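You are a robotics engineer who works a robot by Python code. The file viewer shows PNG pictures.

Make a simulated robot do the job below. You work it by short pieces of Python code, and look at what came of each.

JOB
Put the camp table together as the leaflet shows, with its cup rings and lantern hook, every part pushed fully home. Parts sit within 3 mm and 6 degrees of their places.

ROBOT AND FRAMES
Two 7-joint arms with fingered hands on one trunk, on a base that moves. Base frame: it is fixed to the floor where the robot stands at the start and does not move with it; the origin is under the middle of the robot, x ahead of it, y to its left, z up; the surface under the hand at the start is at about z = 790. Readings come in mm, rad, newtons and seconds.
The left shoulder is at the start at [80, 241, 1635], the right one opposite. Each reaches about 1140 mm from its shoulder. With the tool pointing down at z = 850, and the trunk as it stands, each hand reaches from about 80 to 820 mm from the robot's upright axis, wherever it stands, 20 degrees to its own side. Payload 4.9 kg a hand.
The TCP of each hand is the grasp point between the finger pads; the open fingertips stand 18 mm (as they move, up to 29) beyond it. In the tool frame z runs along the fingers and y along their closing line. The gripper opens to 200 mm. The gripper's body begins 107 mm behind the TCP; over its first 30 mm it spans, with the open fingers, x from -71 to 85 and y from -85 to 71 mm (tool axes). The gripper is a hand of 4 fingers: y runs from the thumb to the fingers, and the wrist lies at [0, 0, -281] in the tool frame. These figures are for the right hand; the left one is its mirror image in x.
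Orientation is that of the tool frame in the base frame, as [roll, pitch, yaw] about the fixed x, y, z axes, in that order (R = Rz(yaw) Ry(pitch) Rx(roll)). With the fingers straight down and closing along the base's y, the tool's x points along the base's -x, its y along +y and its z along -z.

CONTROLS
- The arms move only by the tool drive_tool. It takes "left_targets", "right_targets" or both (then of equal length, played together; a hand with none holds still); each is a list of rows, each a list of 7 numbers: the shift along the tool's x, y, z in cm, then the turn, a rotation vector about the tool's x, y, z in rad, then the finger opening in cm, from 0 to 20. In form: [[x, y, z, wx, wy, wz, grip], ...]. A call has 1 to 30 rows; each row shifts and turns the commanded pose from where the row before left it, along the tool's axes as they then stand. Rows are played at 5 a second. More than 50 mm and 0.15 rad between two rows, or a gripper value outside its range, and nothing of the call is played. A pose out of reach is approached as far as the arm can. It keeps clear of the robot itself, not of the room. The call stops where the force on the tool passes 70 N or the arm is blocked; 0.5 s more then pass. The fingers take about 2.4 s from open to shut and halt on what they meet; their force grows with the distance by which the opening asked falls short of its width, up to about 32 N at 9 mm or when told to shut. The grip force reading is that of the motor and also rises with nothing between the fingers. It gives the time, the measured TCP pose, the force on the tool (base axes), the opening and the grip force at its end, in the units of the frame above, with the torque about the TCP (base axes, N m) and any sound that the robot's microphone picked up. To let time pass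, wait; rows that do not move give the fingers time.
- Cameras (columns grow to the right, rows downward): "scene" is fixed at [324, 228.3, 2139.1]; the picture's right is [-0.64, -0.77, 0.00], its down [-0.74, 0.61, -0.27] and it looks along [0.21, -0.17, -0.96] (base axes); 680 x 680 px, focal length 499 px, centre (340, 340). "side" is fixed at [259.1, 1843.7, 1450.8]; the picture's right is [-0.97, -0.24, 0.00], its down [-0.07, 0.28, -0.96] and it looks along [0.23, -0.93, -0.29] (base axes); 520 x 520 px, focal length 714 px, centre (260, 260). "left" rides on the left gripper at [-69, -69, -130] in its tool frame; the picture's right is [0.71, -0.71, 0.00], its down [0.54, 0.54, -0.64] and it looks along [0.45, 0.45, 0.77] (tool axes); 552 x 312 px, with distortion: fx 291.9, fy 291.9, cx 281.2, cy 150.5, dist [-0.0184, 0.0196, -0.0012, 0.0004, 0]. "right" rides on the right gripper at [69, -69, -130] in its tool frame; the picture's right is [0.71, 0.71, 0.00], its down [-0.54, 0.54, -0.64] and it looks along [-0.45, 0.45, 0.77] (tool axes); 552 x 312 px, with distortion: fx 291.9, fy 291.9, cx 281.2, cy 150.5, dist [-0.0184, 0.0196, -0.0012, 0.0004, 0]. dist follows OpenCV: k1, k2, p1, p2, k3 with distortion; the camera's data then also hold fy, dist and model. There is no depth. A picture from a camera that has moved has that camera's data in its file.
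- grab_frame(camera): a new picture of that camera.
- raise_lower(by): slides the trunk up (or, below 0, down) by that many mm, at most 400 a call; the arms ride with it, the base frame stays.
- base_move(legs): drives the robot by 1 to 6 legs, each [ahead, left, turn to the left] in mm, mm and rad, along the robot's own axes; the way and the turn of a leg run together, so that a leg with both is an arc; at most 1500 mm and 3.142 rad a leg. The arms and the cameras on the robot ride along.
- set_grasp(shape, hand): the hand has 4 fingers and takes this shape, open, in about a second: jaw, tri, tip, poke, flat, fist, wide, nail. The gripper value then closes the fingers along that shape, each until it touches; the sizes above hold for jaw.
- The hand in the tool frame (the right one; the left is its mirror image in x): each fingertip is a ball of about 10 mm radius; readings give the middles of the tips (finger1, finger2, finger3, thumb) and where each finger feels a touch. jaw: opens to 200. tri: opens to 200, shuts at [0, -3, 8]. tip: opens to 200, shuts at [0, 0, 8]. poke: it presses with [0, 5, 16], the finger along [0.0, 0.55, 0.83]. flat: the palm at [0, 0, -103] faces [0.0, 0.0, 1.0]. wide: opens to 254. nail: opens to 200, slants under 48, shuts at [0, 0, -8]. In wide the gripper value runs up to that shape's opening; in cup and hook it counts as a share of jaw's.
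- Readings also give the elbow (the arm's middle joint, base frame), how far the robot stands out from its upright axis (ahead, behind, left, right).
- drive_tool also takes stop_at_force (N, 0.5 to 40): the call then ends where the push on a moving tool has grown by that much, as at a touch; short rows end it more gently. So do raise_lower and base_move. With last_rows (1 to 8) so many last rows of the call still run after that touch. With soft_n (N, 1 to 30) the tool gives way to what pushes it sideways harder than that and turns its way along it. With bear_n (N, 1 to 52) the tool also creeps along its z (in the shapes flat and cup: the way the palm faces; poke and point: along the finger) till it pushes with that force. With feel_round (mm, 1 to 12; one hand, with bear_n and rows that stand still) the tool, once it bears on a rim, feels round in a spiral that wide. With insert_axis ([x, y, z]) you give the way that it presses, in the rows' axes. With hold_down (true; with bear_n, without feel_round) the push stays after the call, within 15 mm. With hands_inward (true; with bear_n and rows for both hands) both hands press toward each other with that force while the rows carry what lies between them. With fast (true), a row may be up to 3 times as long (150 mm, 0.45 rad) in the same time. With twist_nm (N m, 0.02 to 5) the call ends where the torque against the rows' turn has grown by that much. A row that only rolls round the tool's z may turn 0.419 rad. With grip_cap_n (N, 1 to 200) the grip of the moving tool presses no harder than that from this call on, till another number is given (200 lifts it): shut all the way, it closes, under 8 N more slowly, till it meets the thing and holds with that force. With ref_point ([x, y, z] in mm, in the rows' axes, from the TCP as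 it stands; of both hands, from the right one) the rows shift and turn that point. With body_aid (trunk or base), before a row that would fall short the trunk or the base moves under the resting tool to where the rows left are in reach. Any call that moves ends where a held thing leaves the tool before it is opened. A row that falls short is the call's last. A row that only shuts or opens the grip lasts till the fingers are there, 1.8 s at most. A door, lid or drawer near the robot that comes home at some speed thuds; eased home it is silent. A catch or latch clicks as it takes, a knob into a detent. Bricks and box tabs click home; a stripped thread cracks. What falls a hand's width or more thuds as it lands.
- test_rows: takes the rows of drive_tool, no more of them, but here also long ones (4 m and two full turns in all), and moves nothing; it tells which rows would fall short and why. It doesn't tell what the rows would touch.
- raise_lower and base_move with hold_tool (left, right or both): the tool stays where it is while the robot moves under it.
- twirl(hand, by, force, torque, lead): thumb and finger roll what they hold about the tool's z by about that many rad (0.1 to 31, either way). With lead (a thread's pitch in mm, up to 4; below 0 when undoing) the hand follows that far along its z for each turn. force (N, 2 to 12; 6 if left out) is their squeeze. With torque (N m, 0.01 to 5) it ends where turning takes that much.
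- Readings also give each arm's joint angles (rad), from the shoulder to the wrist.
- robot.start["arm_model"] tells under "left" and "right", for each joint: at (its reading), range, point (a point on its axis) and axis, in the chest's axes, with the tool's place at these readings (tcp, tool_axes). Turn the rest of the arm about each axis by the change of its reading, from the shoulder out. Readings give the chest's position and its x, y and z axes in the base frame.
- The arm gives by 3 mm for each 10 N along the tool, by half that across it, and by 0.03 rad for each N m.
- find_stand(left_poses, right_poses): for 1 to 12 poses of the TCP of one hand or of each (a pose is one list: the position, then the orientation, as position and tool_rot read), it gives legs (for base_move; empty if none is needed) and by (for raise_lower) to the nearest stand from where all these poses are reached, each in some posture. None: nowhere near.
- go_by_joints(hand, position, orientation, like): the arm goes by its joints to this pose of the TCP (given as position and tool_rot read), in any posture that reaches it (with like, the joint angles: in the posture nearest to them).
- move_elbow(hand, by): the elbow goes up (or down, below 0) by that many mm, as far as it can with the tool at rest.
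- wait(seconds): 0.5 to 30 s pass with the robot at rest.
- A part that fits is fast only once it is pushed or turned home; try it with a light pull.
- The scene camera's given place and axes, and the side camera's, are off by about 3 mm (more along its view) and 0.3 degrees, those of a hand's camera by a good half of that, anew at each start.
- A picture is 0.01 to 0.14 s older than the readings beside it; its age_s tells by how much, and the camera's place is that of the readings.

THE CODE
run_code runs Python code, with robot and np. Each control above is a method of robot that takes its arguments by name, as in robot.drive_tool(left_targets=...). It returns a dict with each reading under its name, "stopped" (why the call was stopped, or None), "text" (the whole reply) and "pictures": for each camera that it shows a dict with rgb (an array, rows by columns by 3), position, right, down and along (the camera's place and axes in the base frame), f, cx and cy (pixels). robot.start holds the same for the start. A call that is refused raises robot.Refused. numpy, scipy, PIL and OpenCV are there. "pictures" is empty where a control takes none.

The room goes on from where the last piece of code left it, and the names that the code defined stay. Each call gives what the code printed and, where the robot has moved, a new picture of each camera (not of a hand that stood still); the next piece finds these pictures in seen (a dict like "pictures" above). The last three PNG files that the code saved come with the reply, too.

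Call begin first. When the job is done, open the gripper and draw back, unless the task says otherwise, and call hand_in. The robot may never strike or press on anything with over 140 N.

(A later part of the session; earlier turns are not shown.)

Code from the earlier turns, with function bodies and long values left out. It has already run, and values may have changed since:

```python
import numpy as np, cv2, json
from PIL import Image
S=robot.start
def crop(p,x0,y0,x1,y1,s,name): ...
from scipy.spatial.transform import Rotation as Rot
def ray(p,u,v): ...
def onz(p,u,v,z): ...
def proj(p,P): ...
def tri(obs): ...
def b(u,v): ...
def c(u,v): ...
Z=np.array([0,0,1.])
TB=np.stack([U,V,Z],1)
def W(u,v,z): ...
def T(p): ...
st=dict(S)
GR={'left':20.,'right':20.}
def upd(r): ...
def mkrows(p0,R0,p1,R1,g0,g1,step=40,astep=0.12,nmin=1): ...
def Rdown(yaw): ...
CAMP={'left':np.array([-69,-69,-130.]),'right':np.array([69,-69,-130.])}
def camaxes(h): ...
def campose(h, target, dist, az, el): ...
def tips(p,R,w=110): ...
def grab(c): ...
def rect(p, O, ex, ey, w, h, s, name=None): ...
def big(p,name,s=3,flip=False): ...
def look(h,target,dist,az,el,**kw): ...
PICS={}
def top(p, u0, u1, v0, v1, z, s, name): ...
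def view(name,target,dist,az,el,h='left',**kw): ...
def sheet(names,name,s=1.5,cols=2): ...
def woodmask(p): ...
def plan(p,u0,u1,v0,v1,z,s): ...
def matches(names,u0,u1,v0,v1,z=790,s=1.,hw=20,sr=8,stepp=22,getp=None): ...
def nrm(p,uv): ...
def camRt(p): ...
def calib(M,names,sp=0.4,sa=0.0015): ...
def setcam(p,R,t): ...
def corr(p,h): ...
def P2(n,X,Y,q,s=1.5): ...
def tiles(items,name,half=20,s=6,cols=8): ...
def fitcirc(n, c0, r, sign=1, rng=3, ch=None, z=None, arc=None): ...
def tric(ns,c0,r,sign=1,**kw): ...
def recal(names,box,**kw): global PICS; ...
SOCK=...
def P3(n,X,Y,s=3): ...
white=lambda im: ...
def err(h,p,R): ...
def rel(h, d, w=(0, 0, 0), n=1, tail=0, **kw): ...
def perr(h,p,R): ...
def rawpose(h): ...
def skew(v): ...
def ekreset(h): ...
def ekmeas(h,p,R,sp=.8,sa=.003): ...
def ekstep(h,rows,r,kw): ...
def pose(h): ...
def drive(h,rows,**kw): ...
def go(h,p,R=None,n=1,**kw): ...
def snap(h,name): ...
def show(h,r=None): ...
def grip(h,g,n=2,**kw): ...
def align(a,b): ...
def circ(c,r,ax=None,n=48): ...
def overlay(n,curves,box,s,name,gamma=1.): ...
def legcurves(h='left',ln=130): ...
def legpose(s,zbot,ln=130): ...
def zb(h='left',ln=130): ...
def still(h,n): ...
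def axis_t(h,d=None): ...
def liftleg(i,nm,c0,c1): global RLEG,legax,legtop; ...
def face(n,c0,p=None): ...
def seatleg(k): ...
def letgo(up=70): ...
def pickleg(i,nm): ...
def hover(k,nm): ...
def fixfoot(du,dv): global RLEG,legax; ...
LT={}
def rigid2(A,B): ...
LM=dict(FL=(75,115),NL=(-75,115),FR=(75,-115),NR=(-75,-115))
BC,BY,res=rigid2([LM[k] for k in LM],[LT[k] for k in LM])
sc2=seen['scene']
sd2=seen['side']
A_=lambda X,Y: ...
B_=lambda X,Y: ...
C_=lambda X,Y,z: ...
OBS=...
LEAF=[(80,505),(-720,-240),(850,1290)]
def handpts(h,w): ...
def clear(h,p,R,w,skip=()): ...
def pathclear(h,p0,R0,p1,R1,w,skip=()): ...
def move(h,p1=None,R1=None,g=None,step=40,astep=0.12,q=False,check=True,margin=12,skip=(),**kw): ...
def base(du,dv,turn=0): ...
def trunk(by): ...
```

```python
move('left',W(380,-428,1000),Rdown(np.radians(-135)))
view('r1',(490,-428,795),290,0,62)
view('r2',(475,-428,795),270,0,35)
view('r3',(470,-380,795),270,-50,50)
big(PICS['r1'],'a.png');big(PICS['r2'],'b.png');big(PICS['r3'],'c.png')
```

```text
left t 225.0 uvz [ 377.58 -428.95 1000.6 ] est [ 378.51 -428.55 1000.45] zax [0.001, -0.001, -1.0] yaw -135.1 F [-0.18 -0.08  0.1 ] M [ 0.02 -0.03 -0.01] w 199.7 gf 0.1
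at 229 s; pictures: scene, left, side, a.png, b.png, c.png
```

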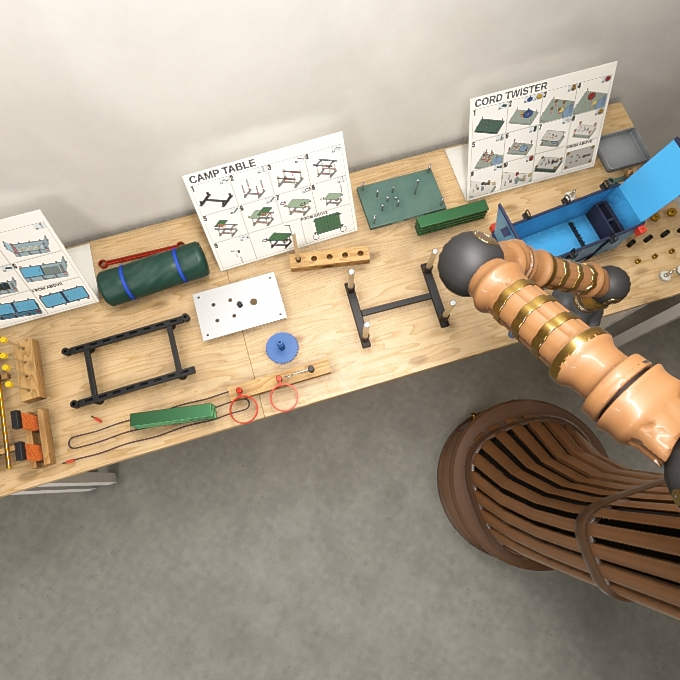

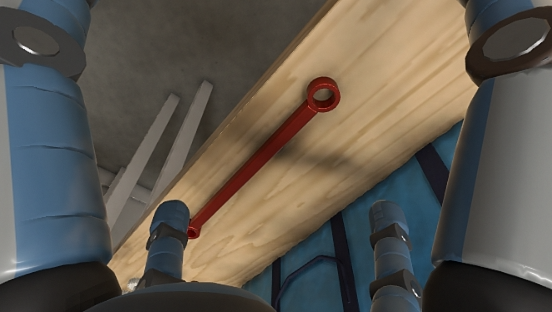

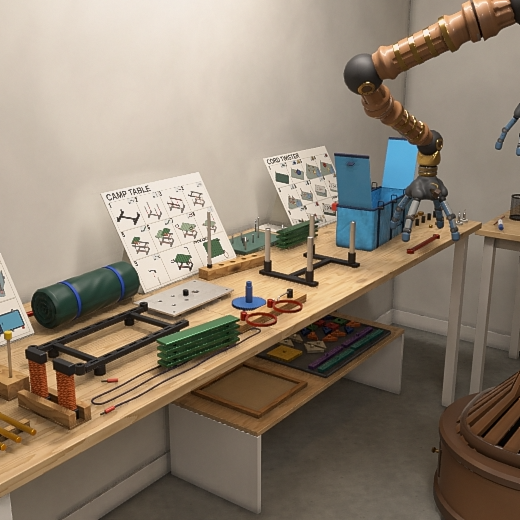

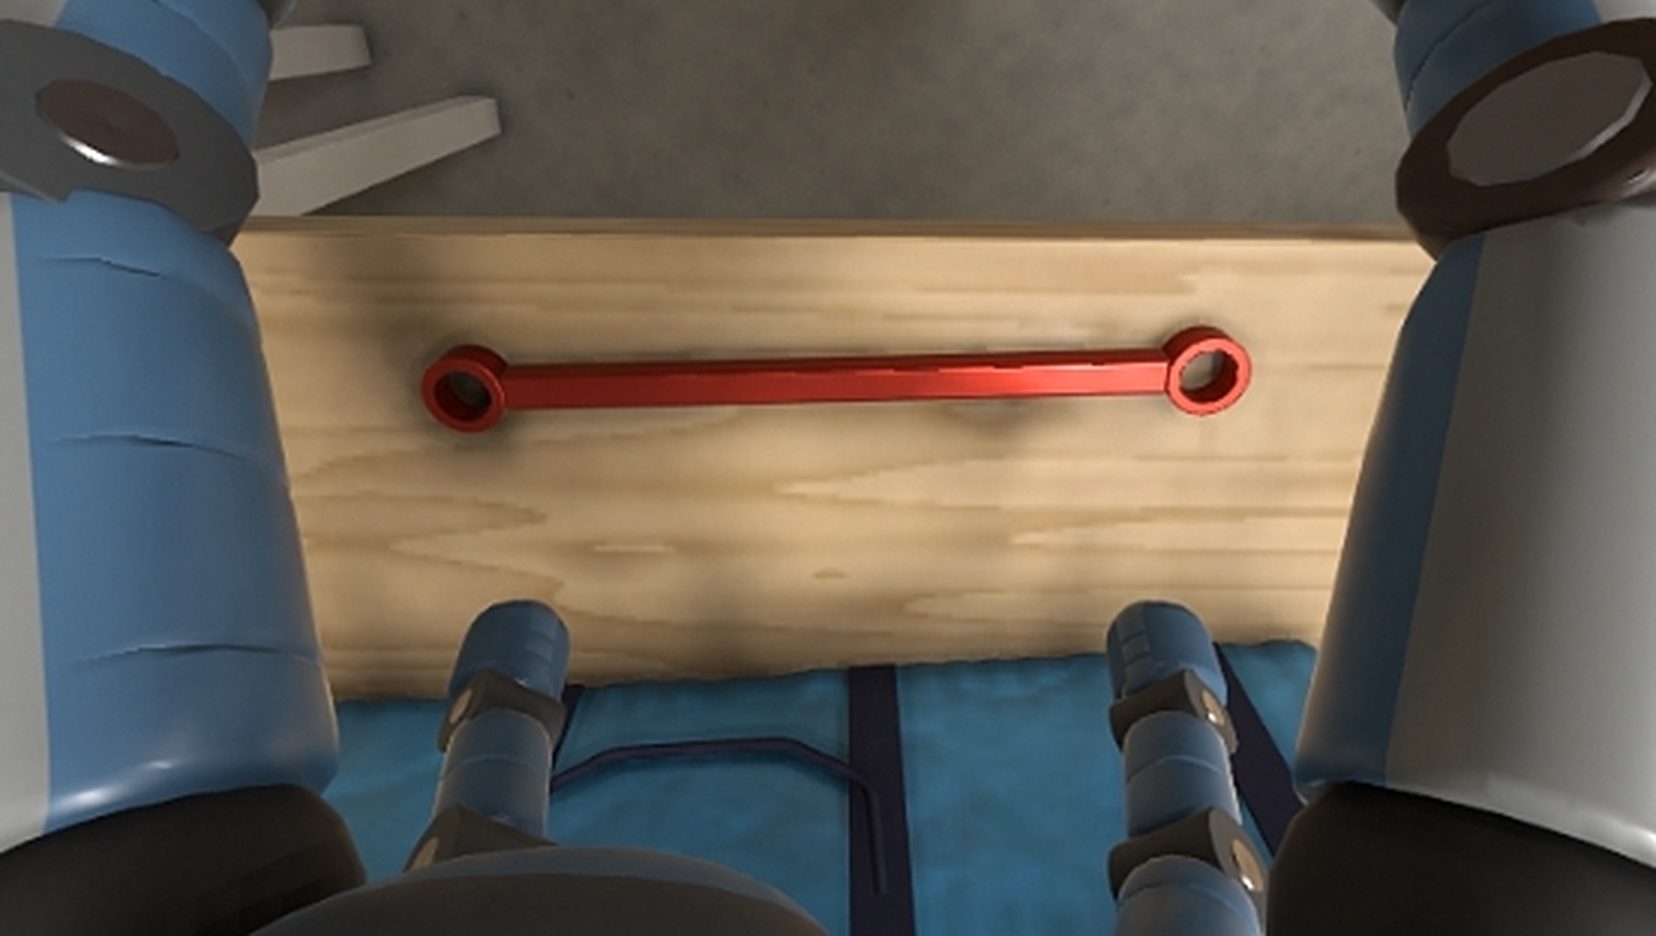

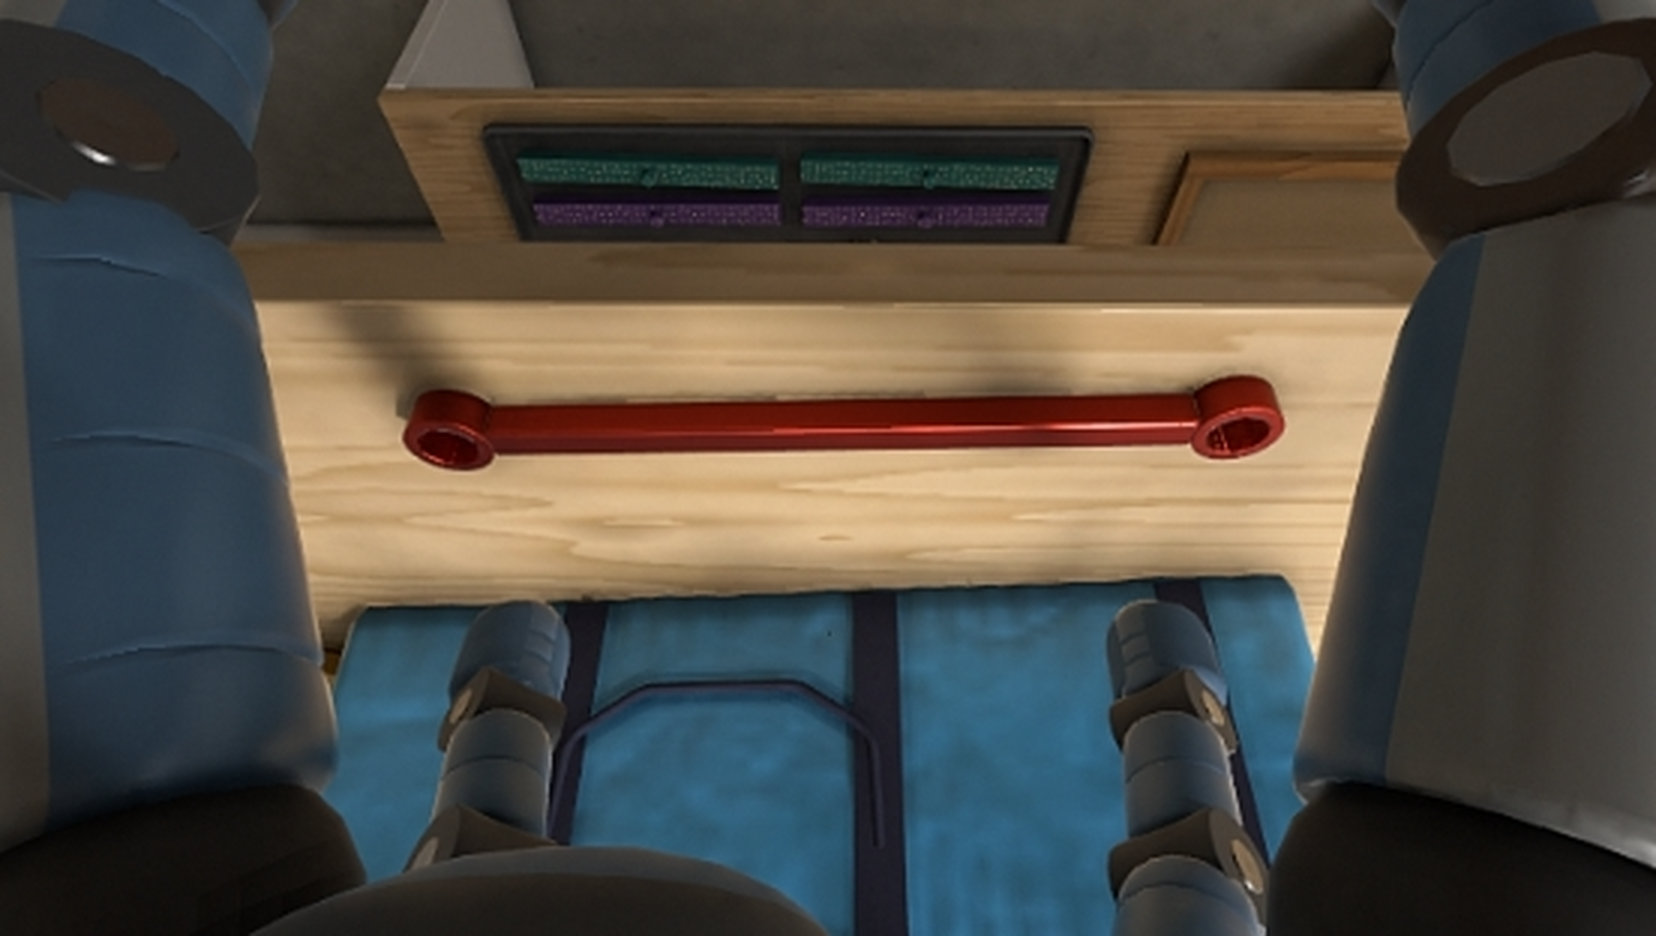

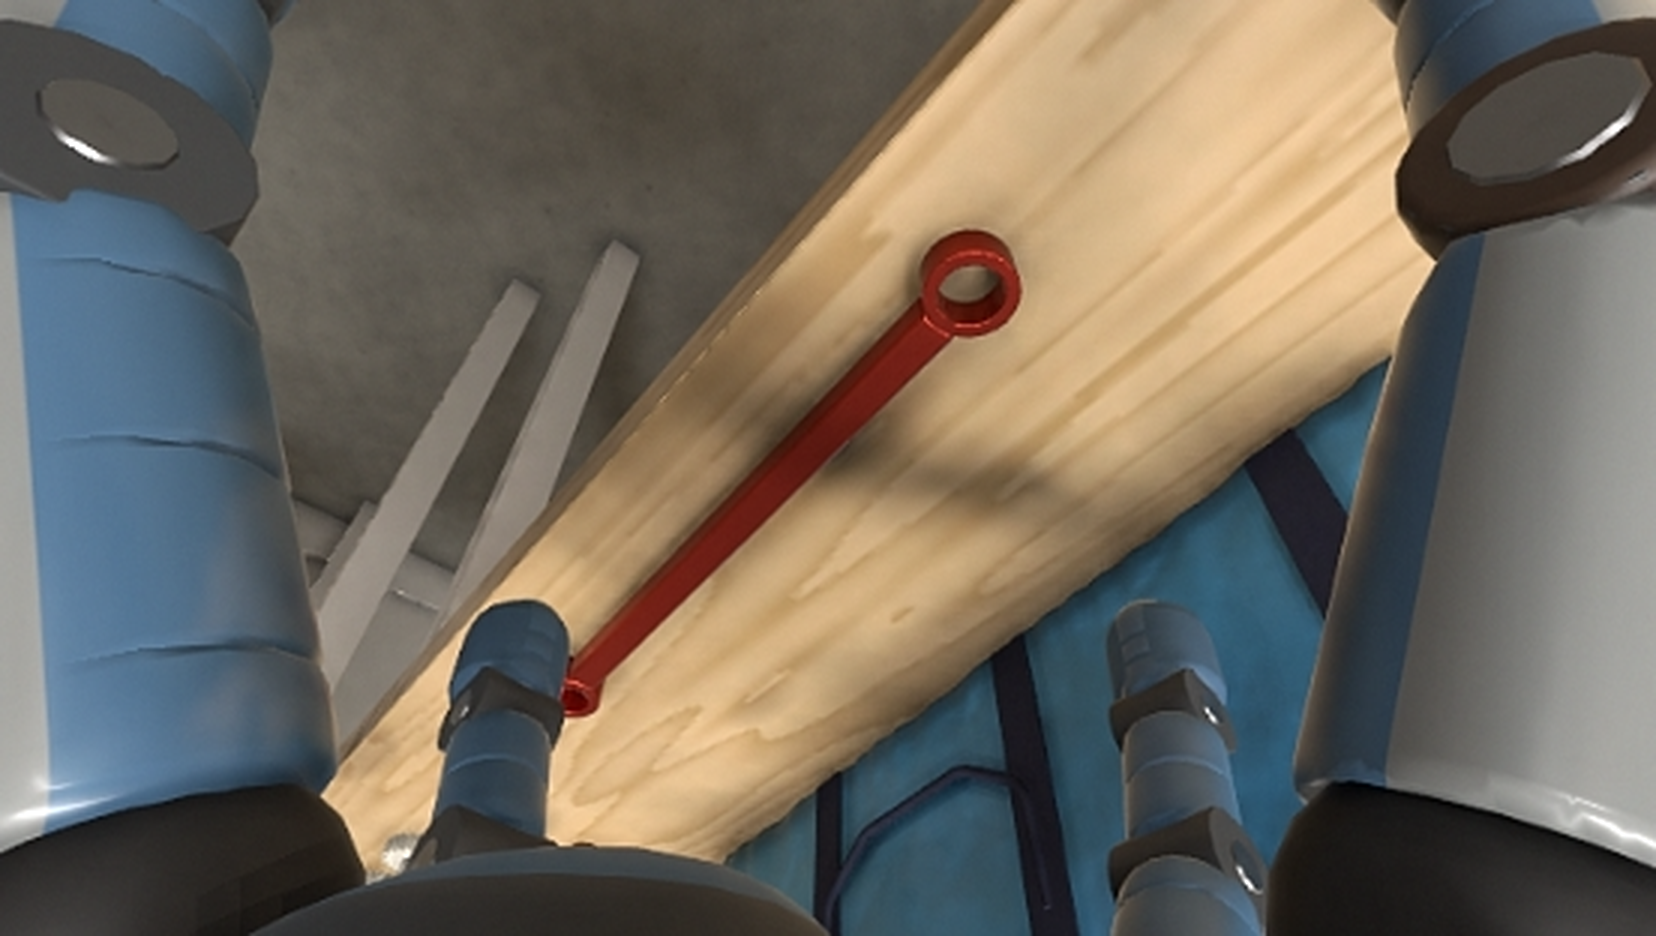

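```python
print('elbow',T(st['left_elbow']))
EL,e=tri([P3('r1',1208,374),P3('r2',1237,433),P3('r3',971,293)]);EL=T(EL);print(EL,e)
ER,e=tri([P3('r1',463,395),P3('r2',448,445),P3('r3',578,699)]);ER=T(ER);print(ER,e)
print(np.linalg.norm(EL-ER))
for nm,a,b_ in[('near top edge',(840,369),(840,427)),('far top edge',(840,400),(840,449)),('near bottom edge',(840,357),(840,399))]:
    print(nm,T(tri([P3('r1',*a),P3('r2',*b_)])[0]))
tiles([(n,c_) for c_ in(EL,ER) for n in('r1','r2','r3')],'a.png',cols=3,s=8)
```

```text
elbow [ 472.41   29.94 1370.7 ]
[ 457.57 -313.57  801.46] [0.2837501673327586, 0.37653946991530046, 0.11184077340389127]
[ 468.83 -545.06  798.18] [1.594364569502412, 0.1390060073274948, 1.5490960626460262]
231.78420204486272
near top edge [ 457.23 -426.87  799.68]
far top edge [ 467.37 -426.87  800.29]
near bottom edge [ 457.4  -426.92  789.32]
at 229 s; pictures: a.png
```

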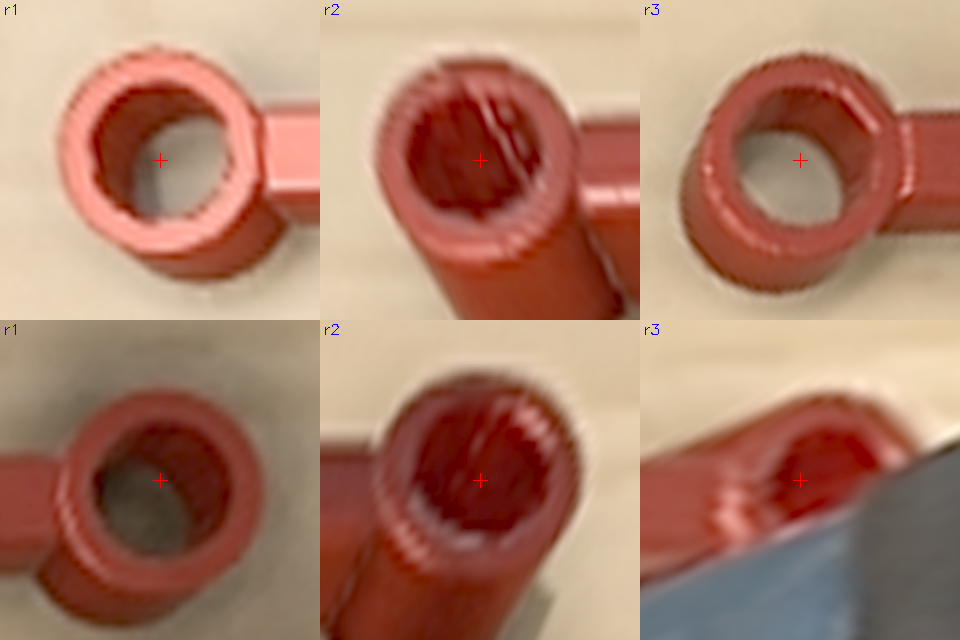

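```python
bc=np.array([463.0,-428.5]);by=np.radians(2.14)
RB=Rdown(by+np.radians(-135))
move('left',W(430,-428,930),RB,g=4.5);drive('left',still('left',1))
go('left',W(*bc,850),RB);go('left',W(*bc,825),RB)
snap('left','r4')
r=move('left',W(*bc,798),RB,step=3,stop_at_force=3)
print(st['left_fingertips'])
big(PICS['r4'],'a.png')
```

```text
left t 231.5 uvz [ 431.22 -426.58  930.2 ] est [ 430.58 -427.38  930.05] zax [-0.0, 0.001, -1.0] yaw -132.8 F [ 0.1 -0.5 -0.7] M [-0.02  0.    0.02] w 79.3 gf 0.0  
left t 233.9 uvz [ 462.98 -429.45  848.8 ] est [ 462.99 -428.74  849.75] zax [0.0, -0.001, -1.0] yaw -132.9 F [0.38 0.38 0.2 ] M [ 0.01  0.   -0.01] w 44.9 gf 0.1  
left t 235.3 uvz [ 463.66 -427.43  825.4 ] est [ 463.11 -428.34  825.07] zax [0.0, -0.0, -1.0] yaw -132.9 F [ 0.4 -0.7 -0.3] M [ 0.01  0.   -0.05] w 44.9 gf 0.0  
left t 236.5 uvz [ 464.1  -429.52  821.3 ] est [ 464.1  -429.52  821.3 ] zax [0.0, -0.002, -1.0] yaw -133.0 F [-0.55 -0.23  0.5 ] M [-0.01 -0.02 -0.02] w 44.9 gf 0.1 STOP: stopped in row 4 (left hand): the force on the tool changed by as much as was asked; the commanded pose now lies on the row's line, as far along as the tool got
     > left_touch: [-, [3.4, 30.3, 19.1], -, -]
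[[-31.6, -0.3, 8.2], [-0.2, 32.1, 8.3], [32.2, 0.5, 8.4], [0.1, -31.7, 7.7]]
at 236 s; pictures: scene, left, side, a.png
```

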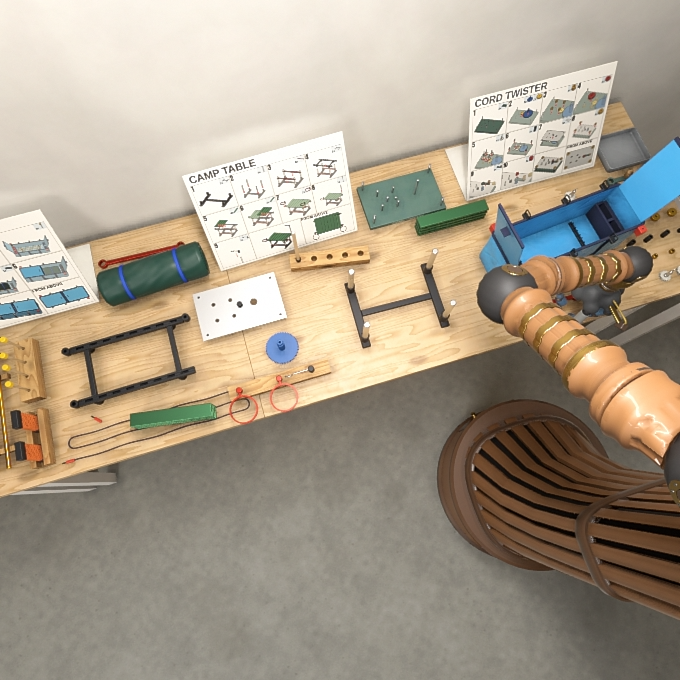

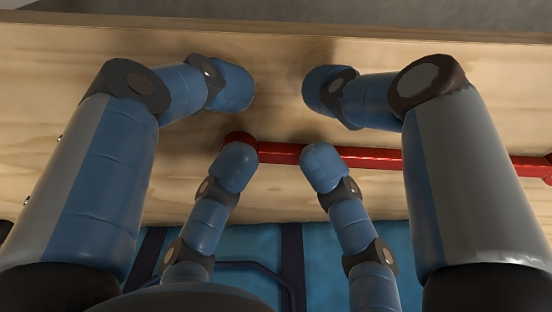

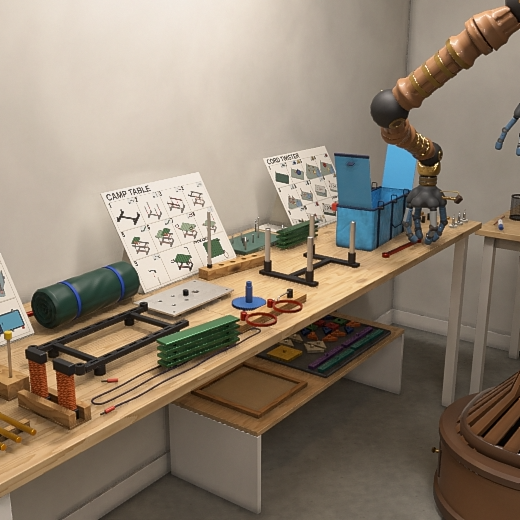

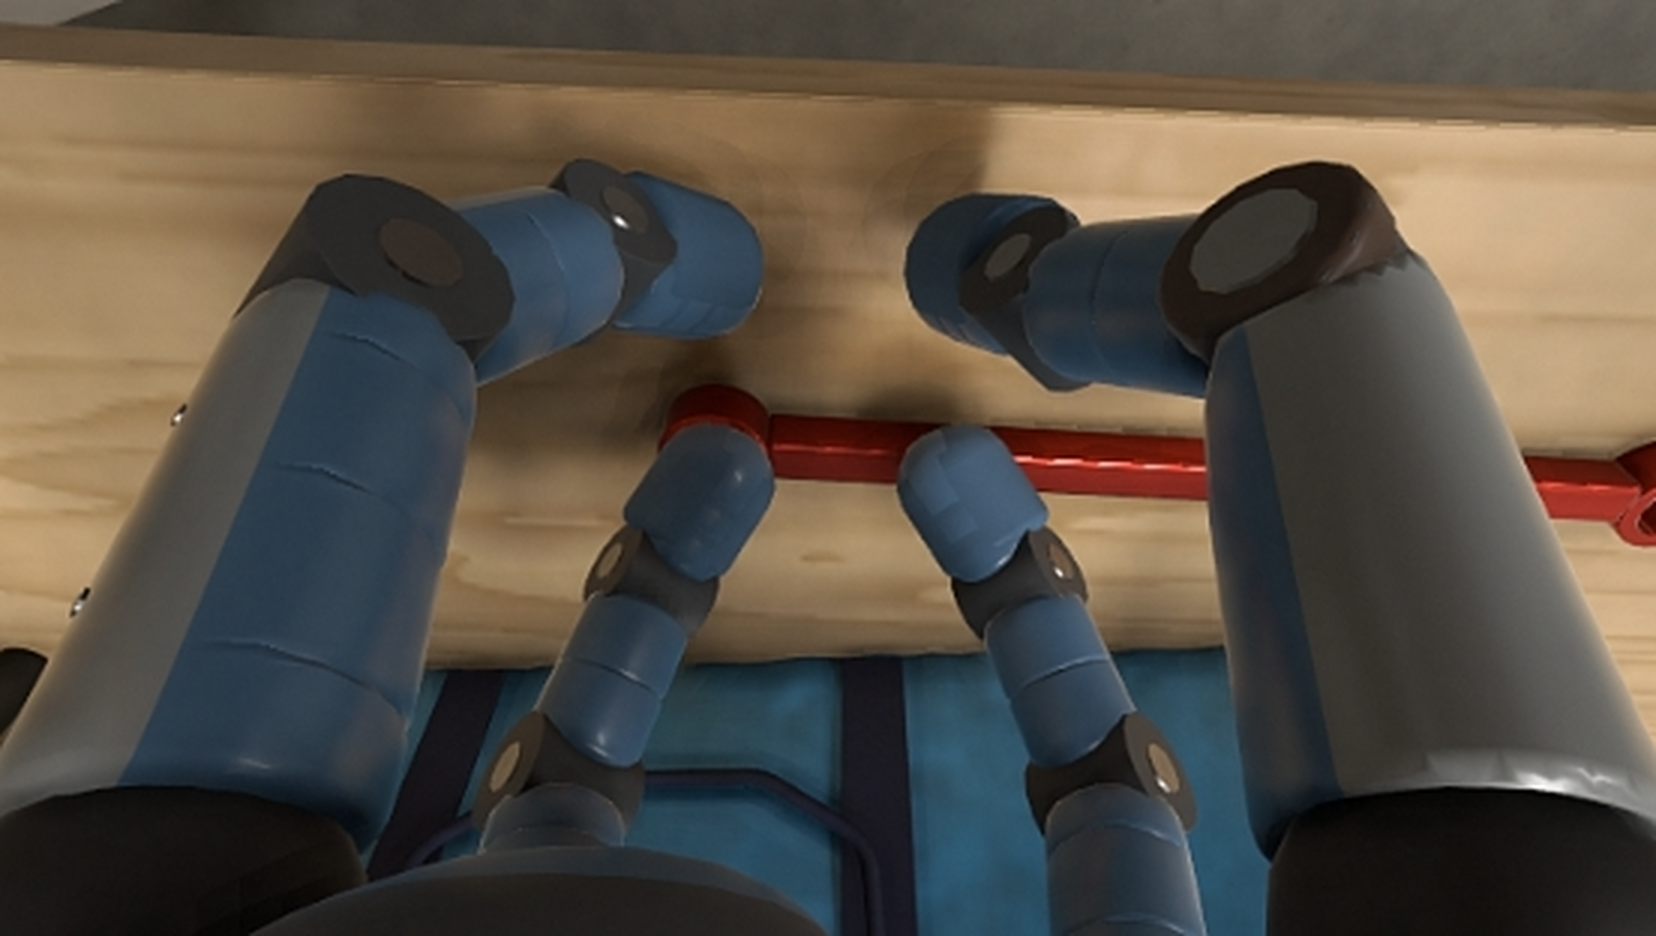

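```python
p,R=pose('left');move('left',p+Z*60,RB,step=20)
move('left',W(420,-380,940),RB,g=4.5);
move('left',W(400,-345,940),RB,g=20);drive('left',still('left',1))
view('r5',(505,-340,795),290,0,58)
big(PICS['r5'],'a.png')
```

```text
left t 237.5 uvz [ 462.51 -427.8   880.2 ] est [ 463.27 -428.6   880.74] zax [0.001, -0.002, -1.0] yaw -132.9 F [ 0.12  0.48 -0.1 ] M [-0.01 -0.02  0.  ] w 44.9 gf 0.0  
left t 238.6 uvz [ 418.63 -378.08  941.9 ] est [ 419.39 -379.39  940.65] zax [0.001, 0.0, -1.0] yaw -132.7 F [-0.55  0.53 -0.1 ] M [ 0.04 -0.01  0.02] w 44.9 gf 0.2  
left t 239.3 uvz [ 399.7  -345.24  940.9 ] est [ 399.81 -345.17  940.28] zax [0.001, 0.001, -1.0] yaw -132.8 F [-0.08 -0.58 -0.4 ] M [ 0.01 -0.01  0.  ] w 93.5 gf 0.1
at 242 s; pictures: scene, left, side, a.png
```

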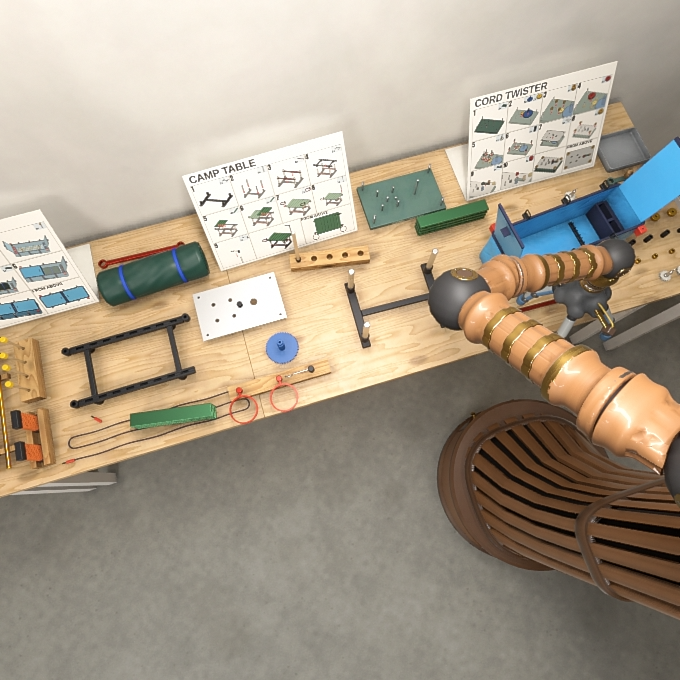

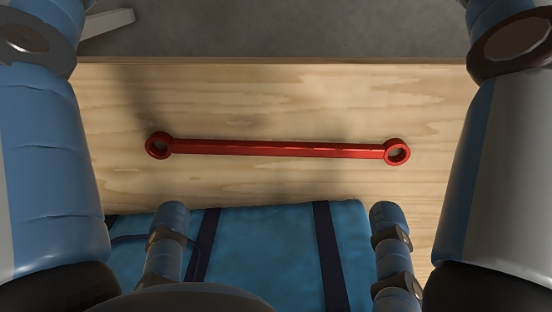

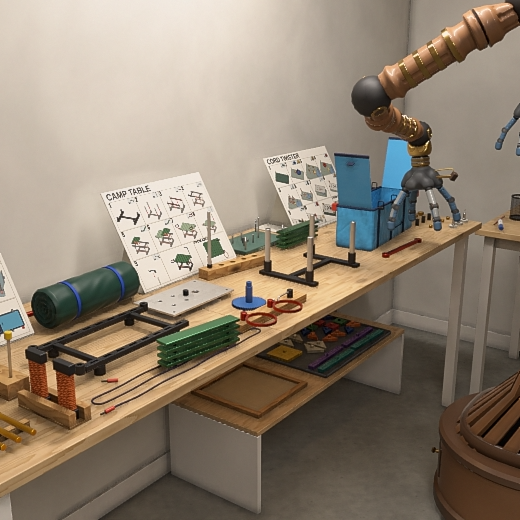

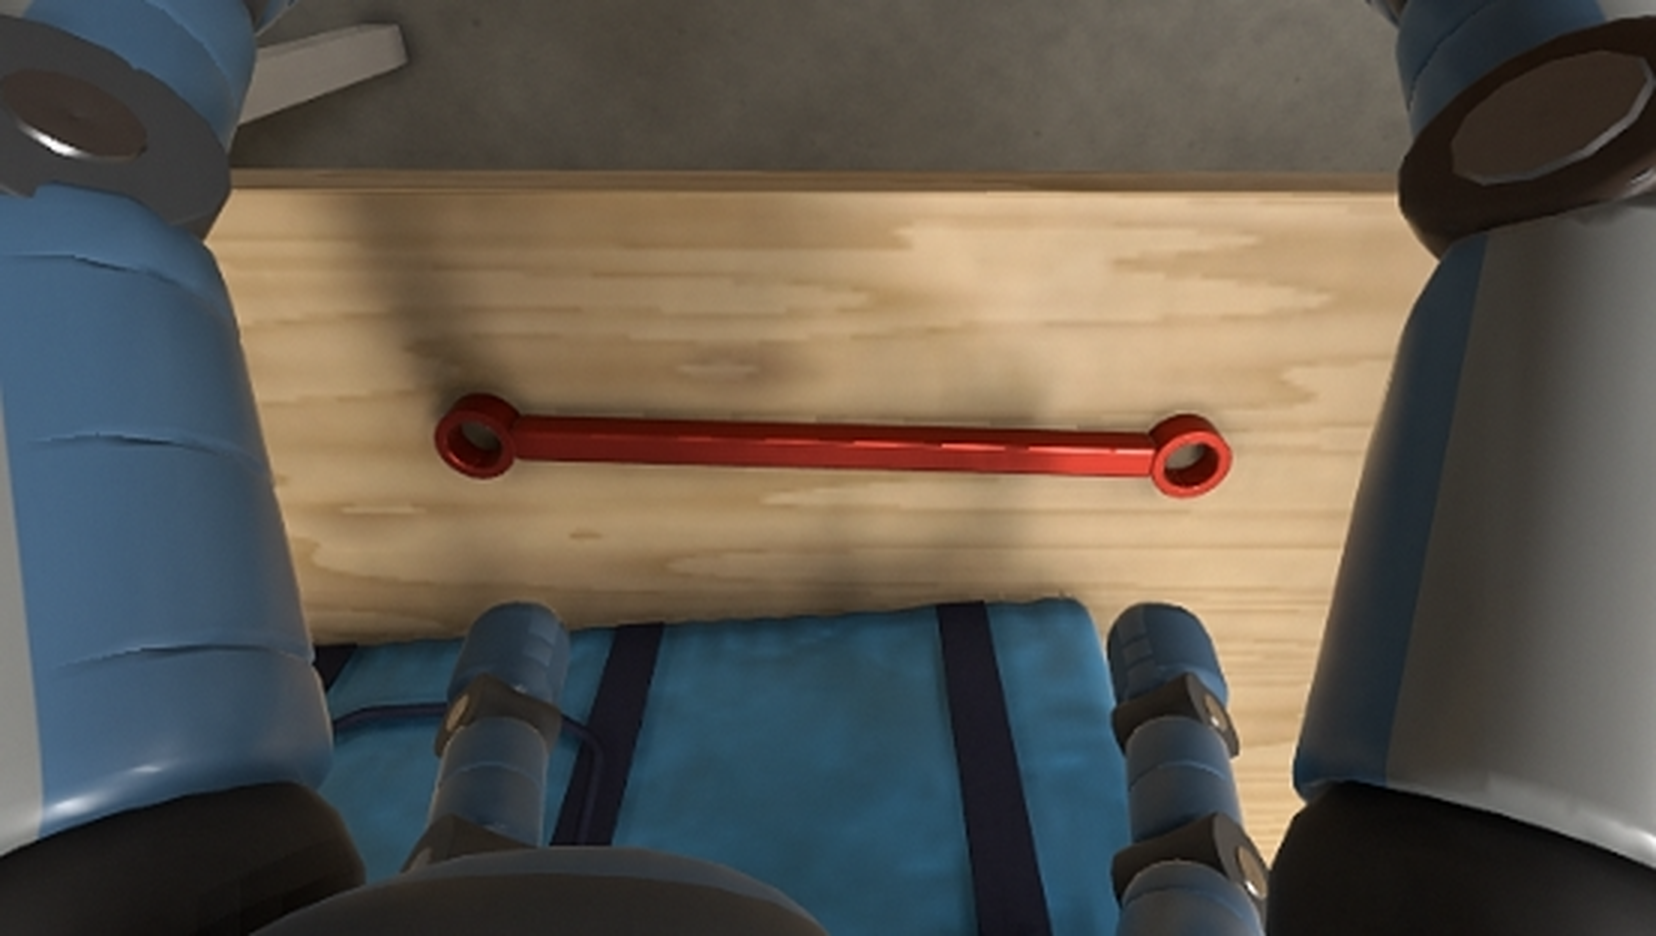

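```python
a=T(onz(*P3('r5',1192,463),802));b_=T(onz(*P3('r5',474,443),802));print(a,b_,np.linalg.norm(a-b_))
bc=((a+b_)/2)[:2];by=np.arctan2(-(a-b_)[0],(a-b_)[1]);print(bc,np.degrees(by))
RB=Rdown(by+np.radians(-135))
move('left',W(420,bc[1],930),RB,g=4.5,q=True);drive('left',still('left',1))
go('left',W(*bc,860),RB);go('left',W(*bc,830),RB)
snap('left','r6')
overlay('r6',[circ(W(*a),12.5),circ(W(*b_),12.5),np.array([W(*a),W(*b_)])],(0,0,552,312),3,'a.png');
```

```text
[ 503.11 -226.25  802.  ] [ 495.48 -456.18  802.  ] 230.05888942948673
[ 499.3  -341.22] -1.8996274228041776
Traceback (most recent call last):
  File "code42", line 6, in <module>
    go('left',W(*bc,860),RB);go('left',W(*bc,830),RB)
    ~~^^^^^^^^^^^^^^^^^^^^^^
  File "code18", line 43, in go
    r=move(h,p,R,q=True,**kw)
  File "code37", line 32, in move
    if c_[0]<margin: raise RuntimeError('clearance %s'%(c_,))
                     ^^^^^^^^^^^^^^^^^^^^^^^^^^^^^^^^^^^^^^^^
RuntimeError: clearance (0.9, 'box')
at 243 s; pictures: scene, left, side
```

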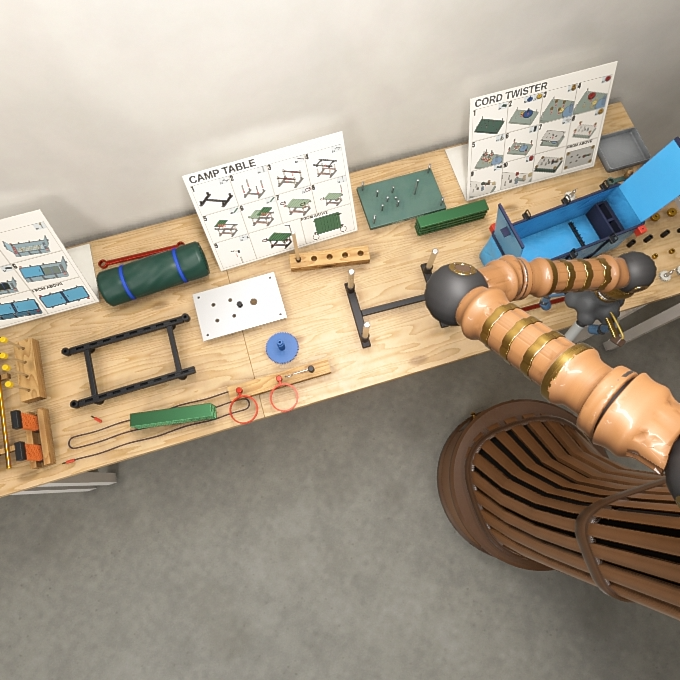

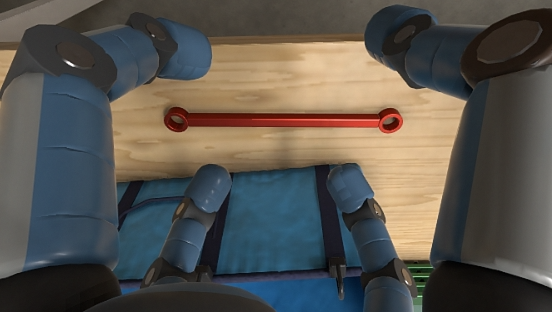

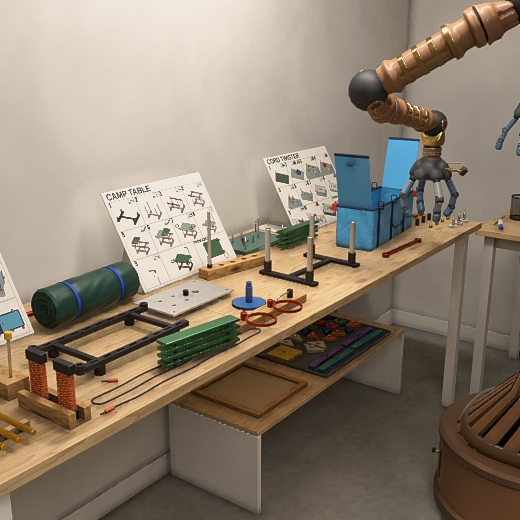

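```python
def fingers(h,g):
    if g*10>st[h+'_gripper_width']+10:
        c_=clear(h,*pose(h),g*10);assert c_[0]>5,c_
    GR[h]=g
    for i in range(12):
        drive(h,still(h,2))
        if abs(st[h+'_gripper_width']-g*10)<2.5: break
fingers('left',4.5)
go('left',W(*bc,860),RB,margin=5);go('left',W(*bc,830),RB,margin=5)
snap('left','r6')
overlay('r6',[circ(W(*a),12.5),circ(W(*b_),12.5),np.array([W(*a),W(*b_)])],(0,0,552,312),3,'a.png');
```

```text
left t 246.3 uvz [ 500.96 -340.63  860.  ] est [ 499.3  -341.22  860.  ] zax [-0.0, 0.0, -1.0] yaw -136.9 F [-0.59 -0.14  0.2 ] M [-0.03 -0.07  0.08] w 45.3 gf 0.0  
     > left_touch: [-, -, [74.5, 6.5, -66.5], -]
left t 247.5 uvz [ 498.47 -340.91  830.7 ] est [ 499.16 -341.17  830.12] zax [0.0, 0.0, -1.0] yaw -136.9 F [ 0.41  0.06 -0.4 ] M [0.03 0.   0.03] w 45.5 gf 0.1
at 248 s; pictures: scene, left, side, a.png
```

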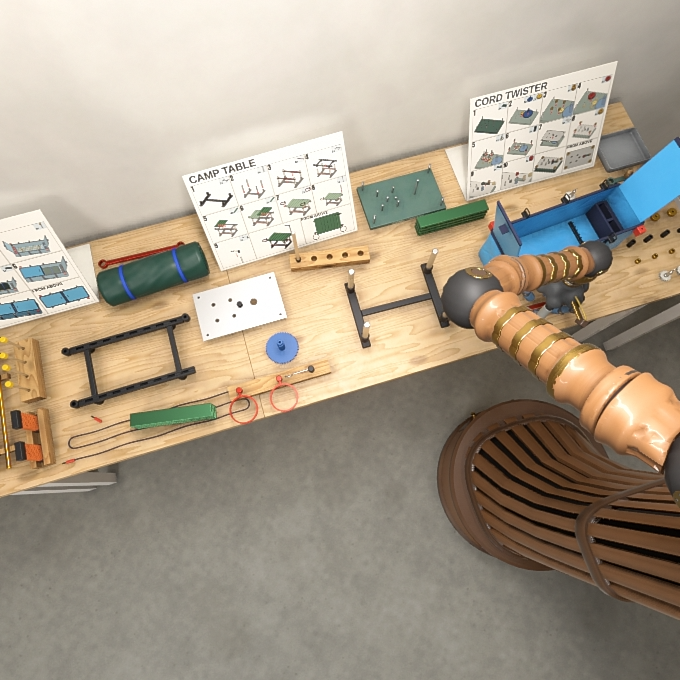

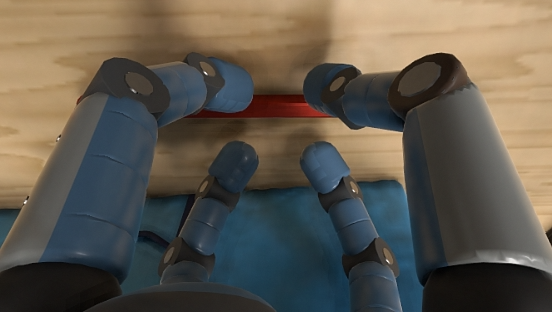

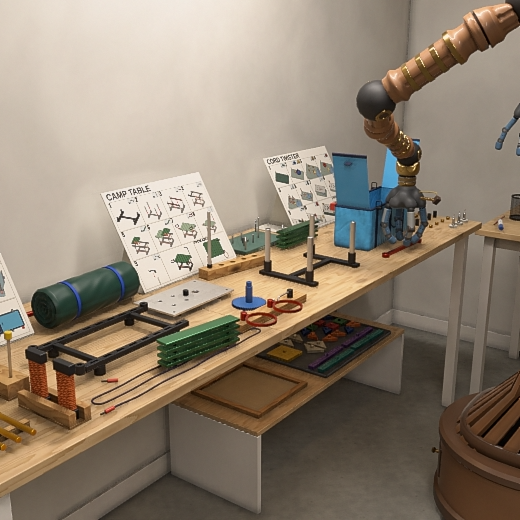

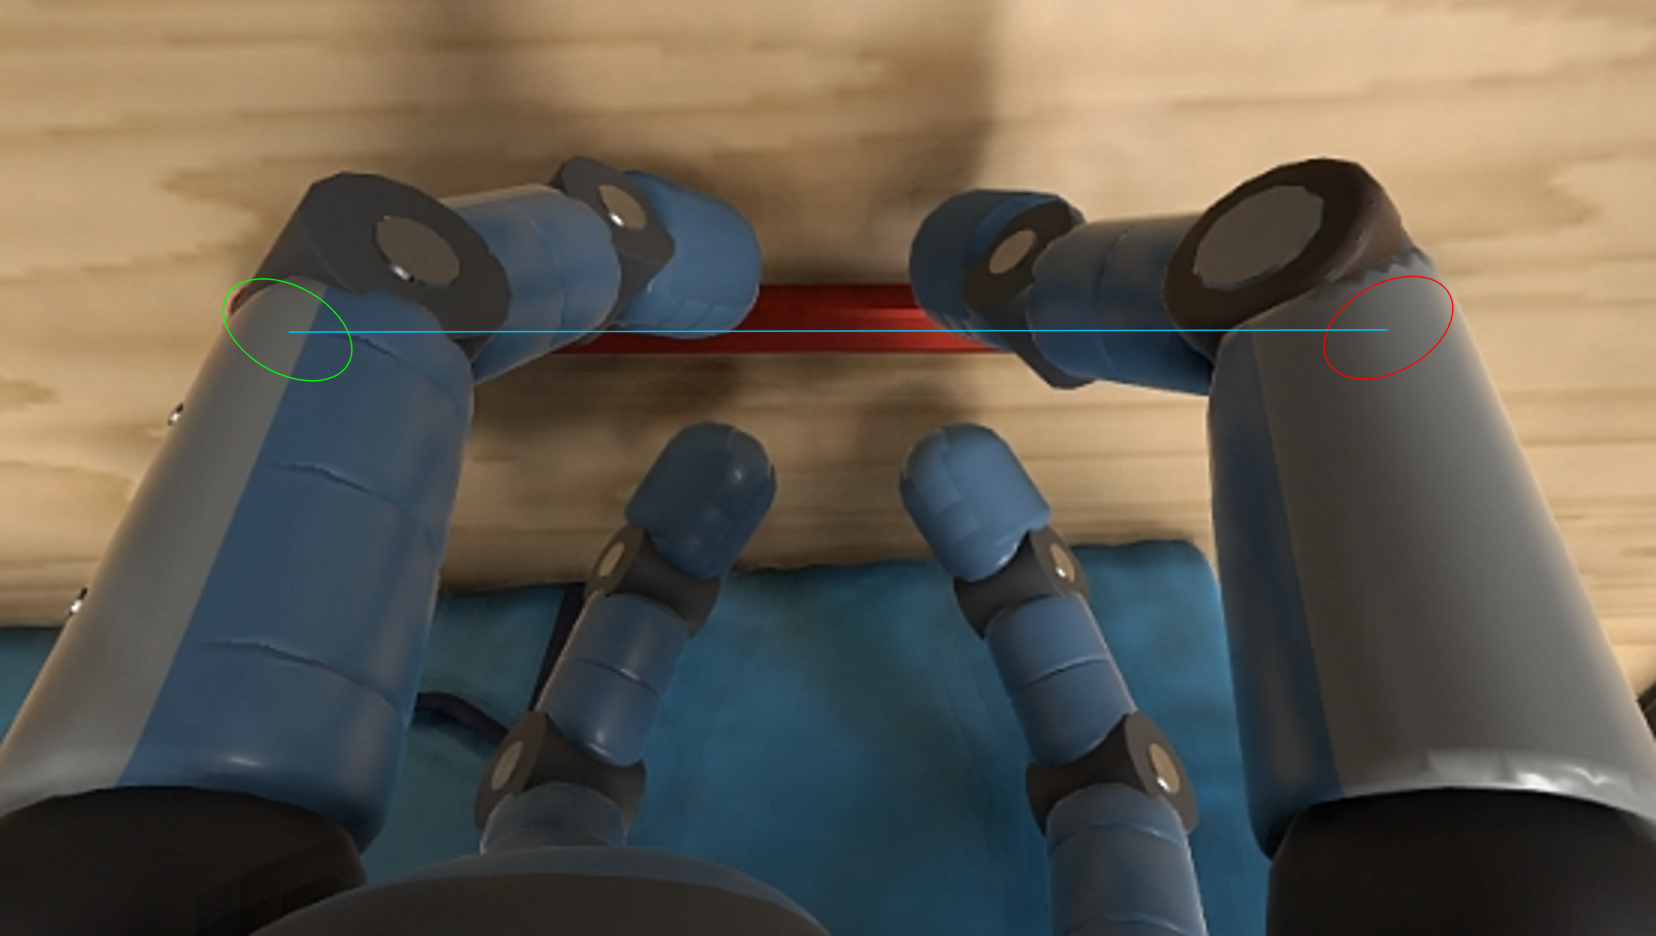

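```python
n1=grab('scene');n2=grab('side')
a1=np.asarray(S['pictures']['scene']['rgb'])[170:330,470:630];a2=np.asarray(n1['rgb'])[170:330,470:630]
b1_=np.asarray(sd2['rgb'])[130:290,310:470];b2_=np.asarray(n2['rgb'])[130:290,310:470]
im=np.vstack([np.hstack([a1,a2]),np.hstack([b1_,b2_])]).astype(np.uint8)
Image.fromarray(im).resize((1280,1280),Image.LANCZOS).save('a.png')
print('corner before',T(onz(*P3('r5',1082,598),792)),'now',T(onz(*P3('r6',1197,542),792)))
print('front edge before',T(onz(*P3('r5',640,624),792)),'now',T(onz(*P3('r6',30,628),792)))
```

```text
corner before [ 569.28 -249.93  792.  ] now [ 576.35 -246.29  792.  ]
front edge before [ 582.32 -416.14  792.  ] now [ 601.55 -587.45  792.  ]
at 248 s; pictures: a.png
```

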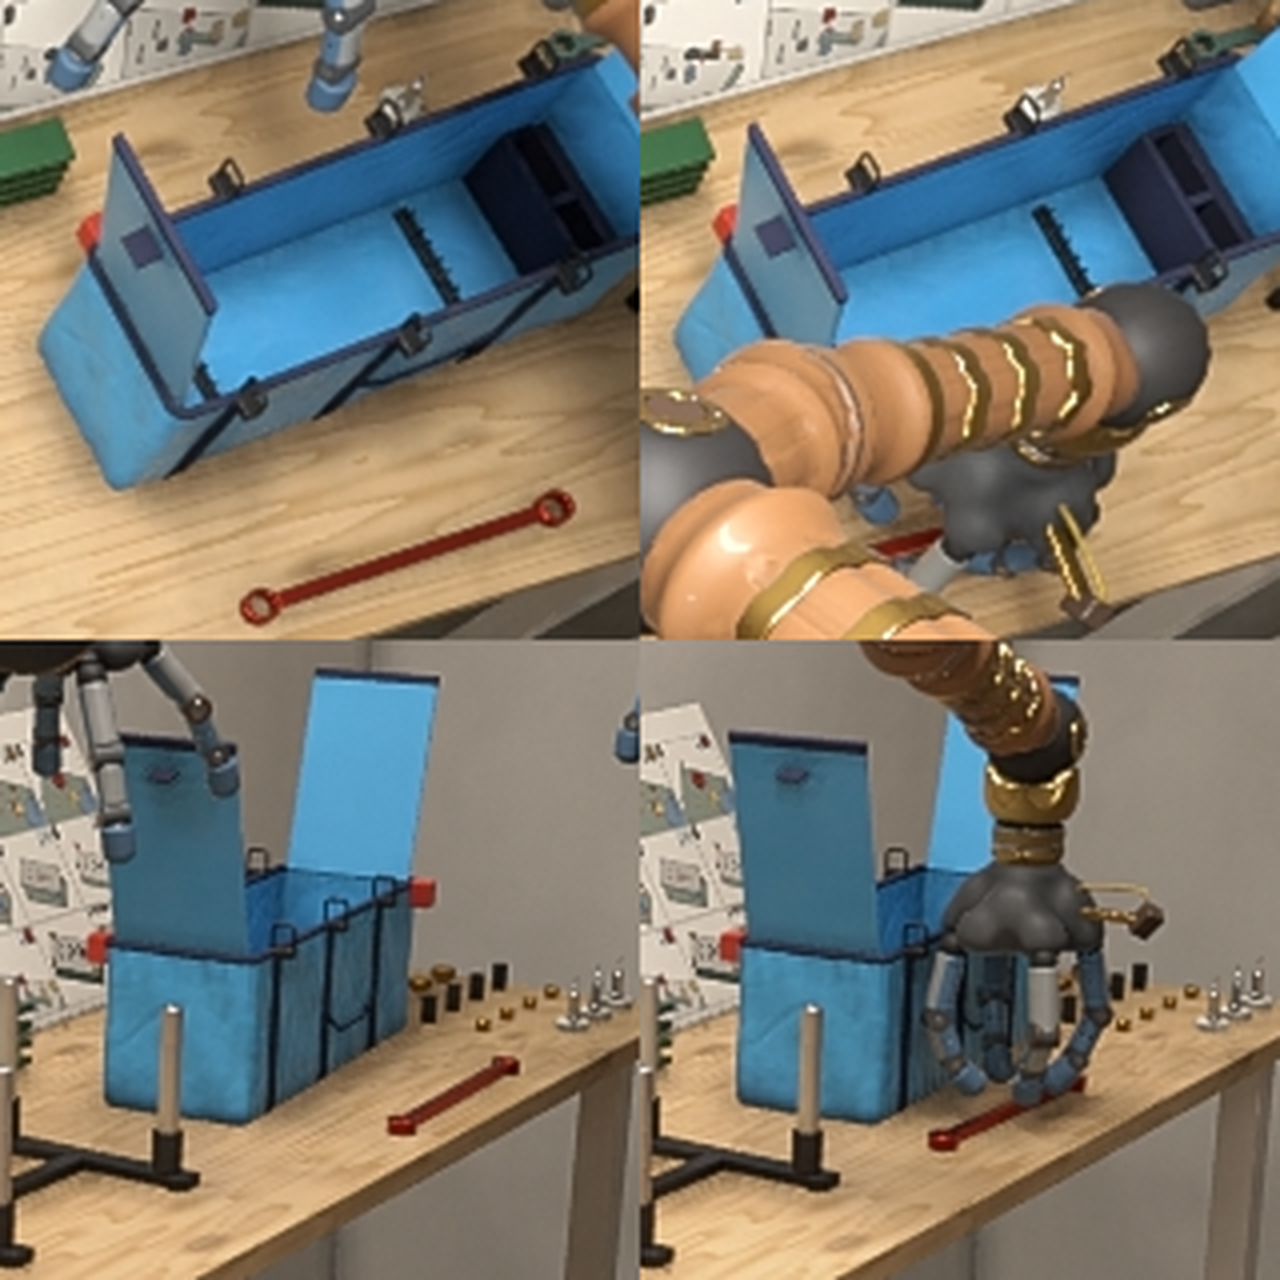

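```python
def handpts(h,w):
    a=np.clip(w/200,0,1.3);pts=[]
    prof=np.array([[10+100*a,8,11],[36+70*a,-15,15],[58+38*a,-55,17],[55,-120,19]])
    prof=np.vstack([prof,(prof[1:]+prof[:-1])/2])
    for d in([1,0],[0,1],[-1,0],[0,-1]):
        for r_,z,rad in prof: pts.append([d[0]*r_,d[1]*r_,z,rad])
    pts+=[[0,0,-135,55],[0,0,-210,42],[0,0,-281,48],[*CAMP[h],22],[*(CAMP[h]*[.6,.6,0]+[0,0,-165]),20]]
    return np.array(pts,float)
OBS['box']=((561,775),(-660,-240),958);OBS['lidL']=((578,700),(-252,-188),1114)
r=move('left',W(*bc,803),RB,step=3,stop_at_force=3,check=False)
print(st['left_fingertips'])
```

```text
left t 249.8 uvz [ 499.7  -339.96  809.8 ] est [ 499.7  -339.96  809.8 ] zax [0.0, 0.002, -1.0] yaw -137.1 F [-0.35 -0.47  1.3 ] M [ 0.02 -0.02 -0.01] w 45.2 gf 0.0 STOP: stopped in row 9 (left hand): the force on the tool changed by as much as was asked; the commanded pose now lies on the row's line, as far along as the tool got
[[-32.2, 0.2, 7.4], [-0.1, 32.7, 7.0], [32.1, 0.1, 8.7], [-0.3, -33.0, 8.0]]
at 250 s; pictures: scene, left, side
```

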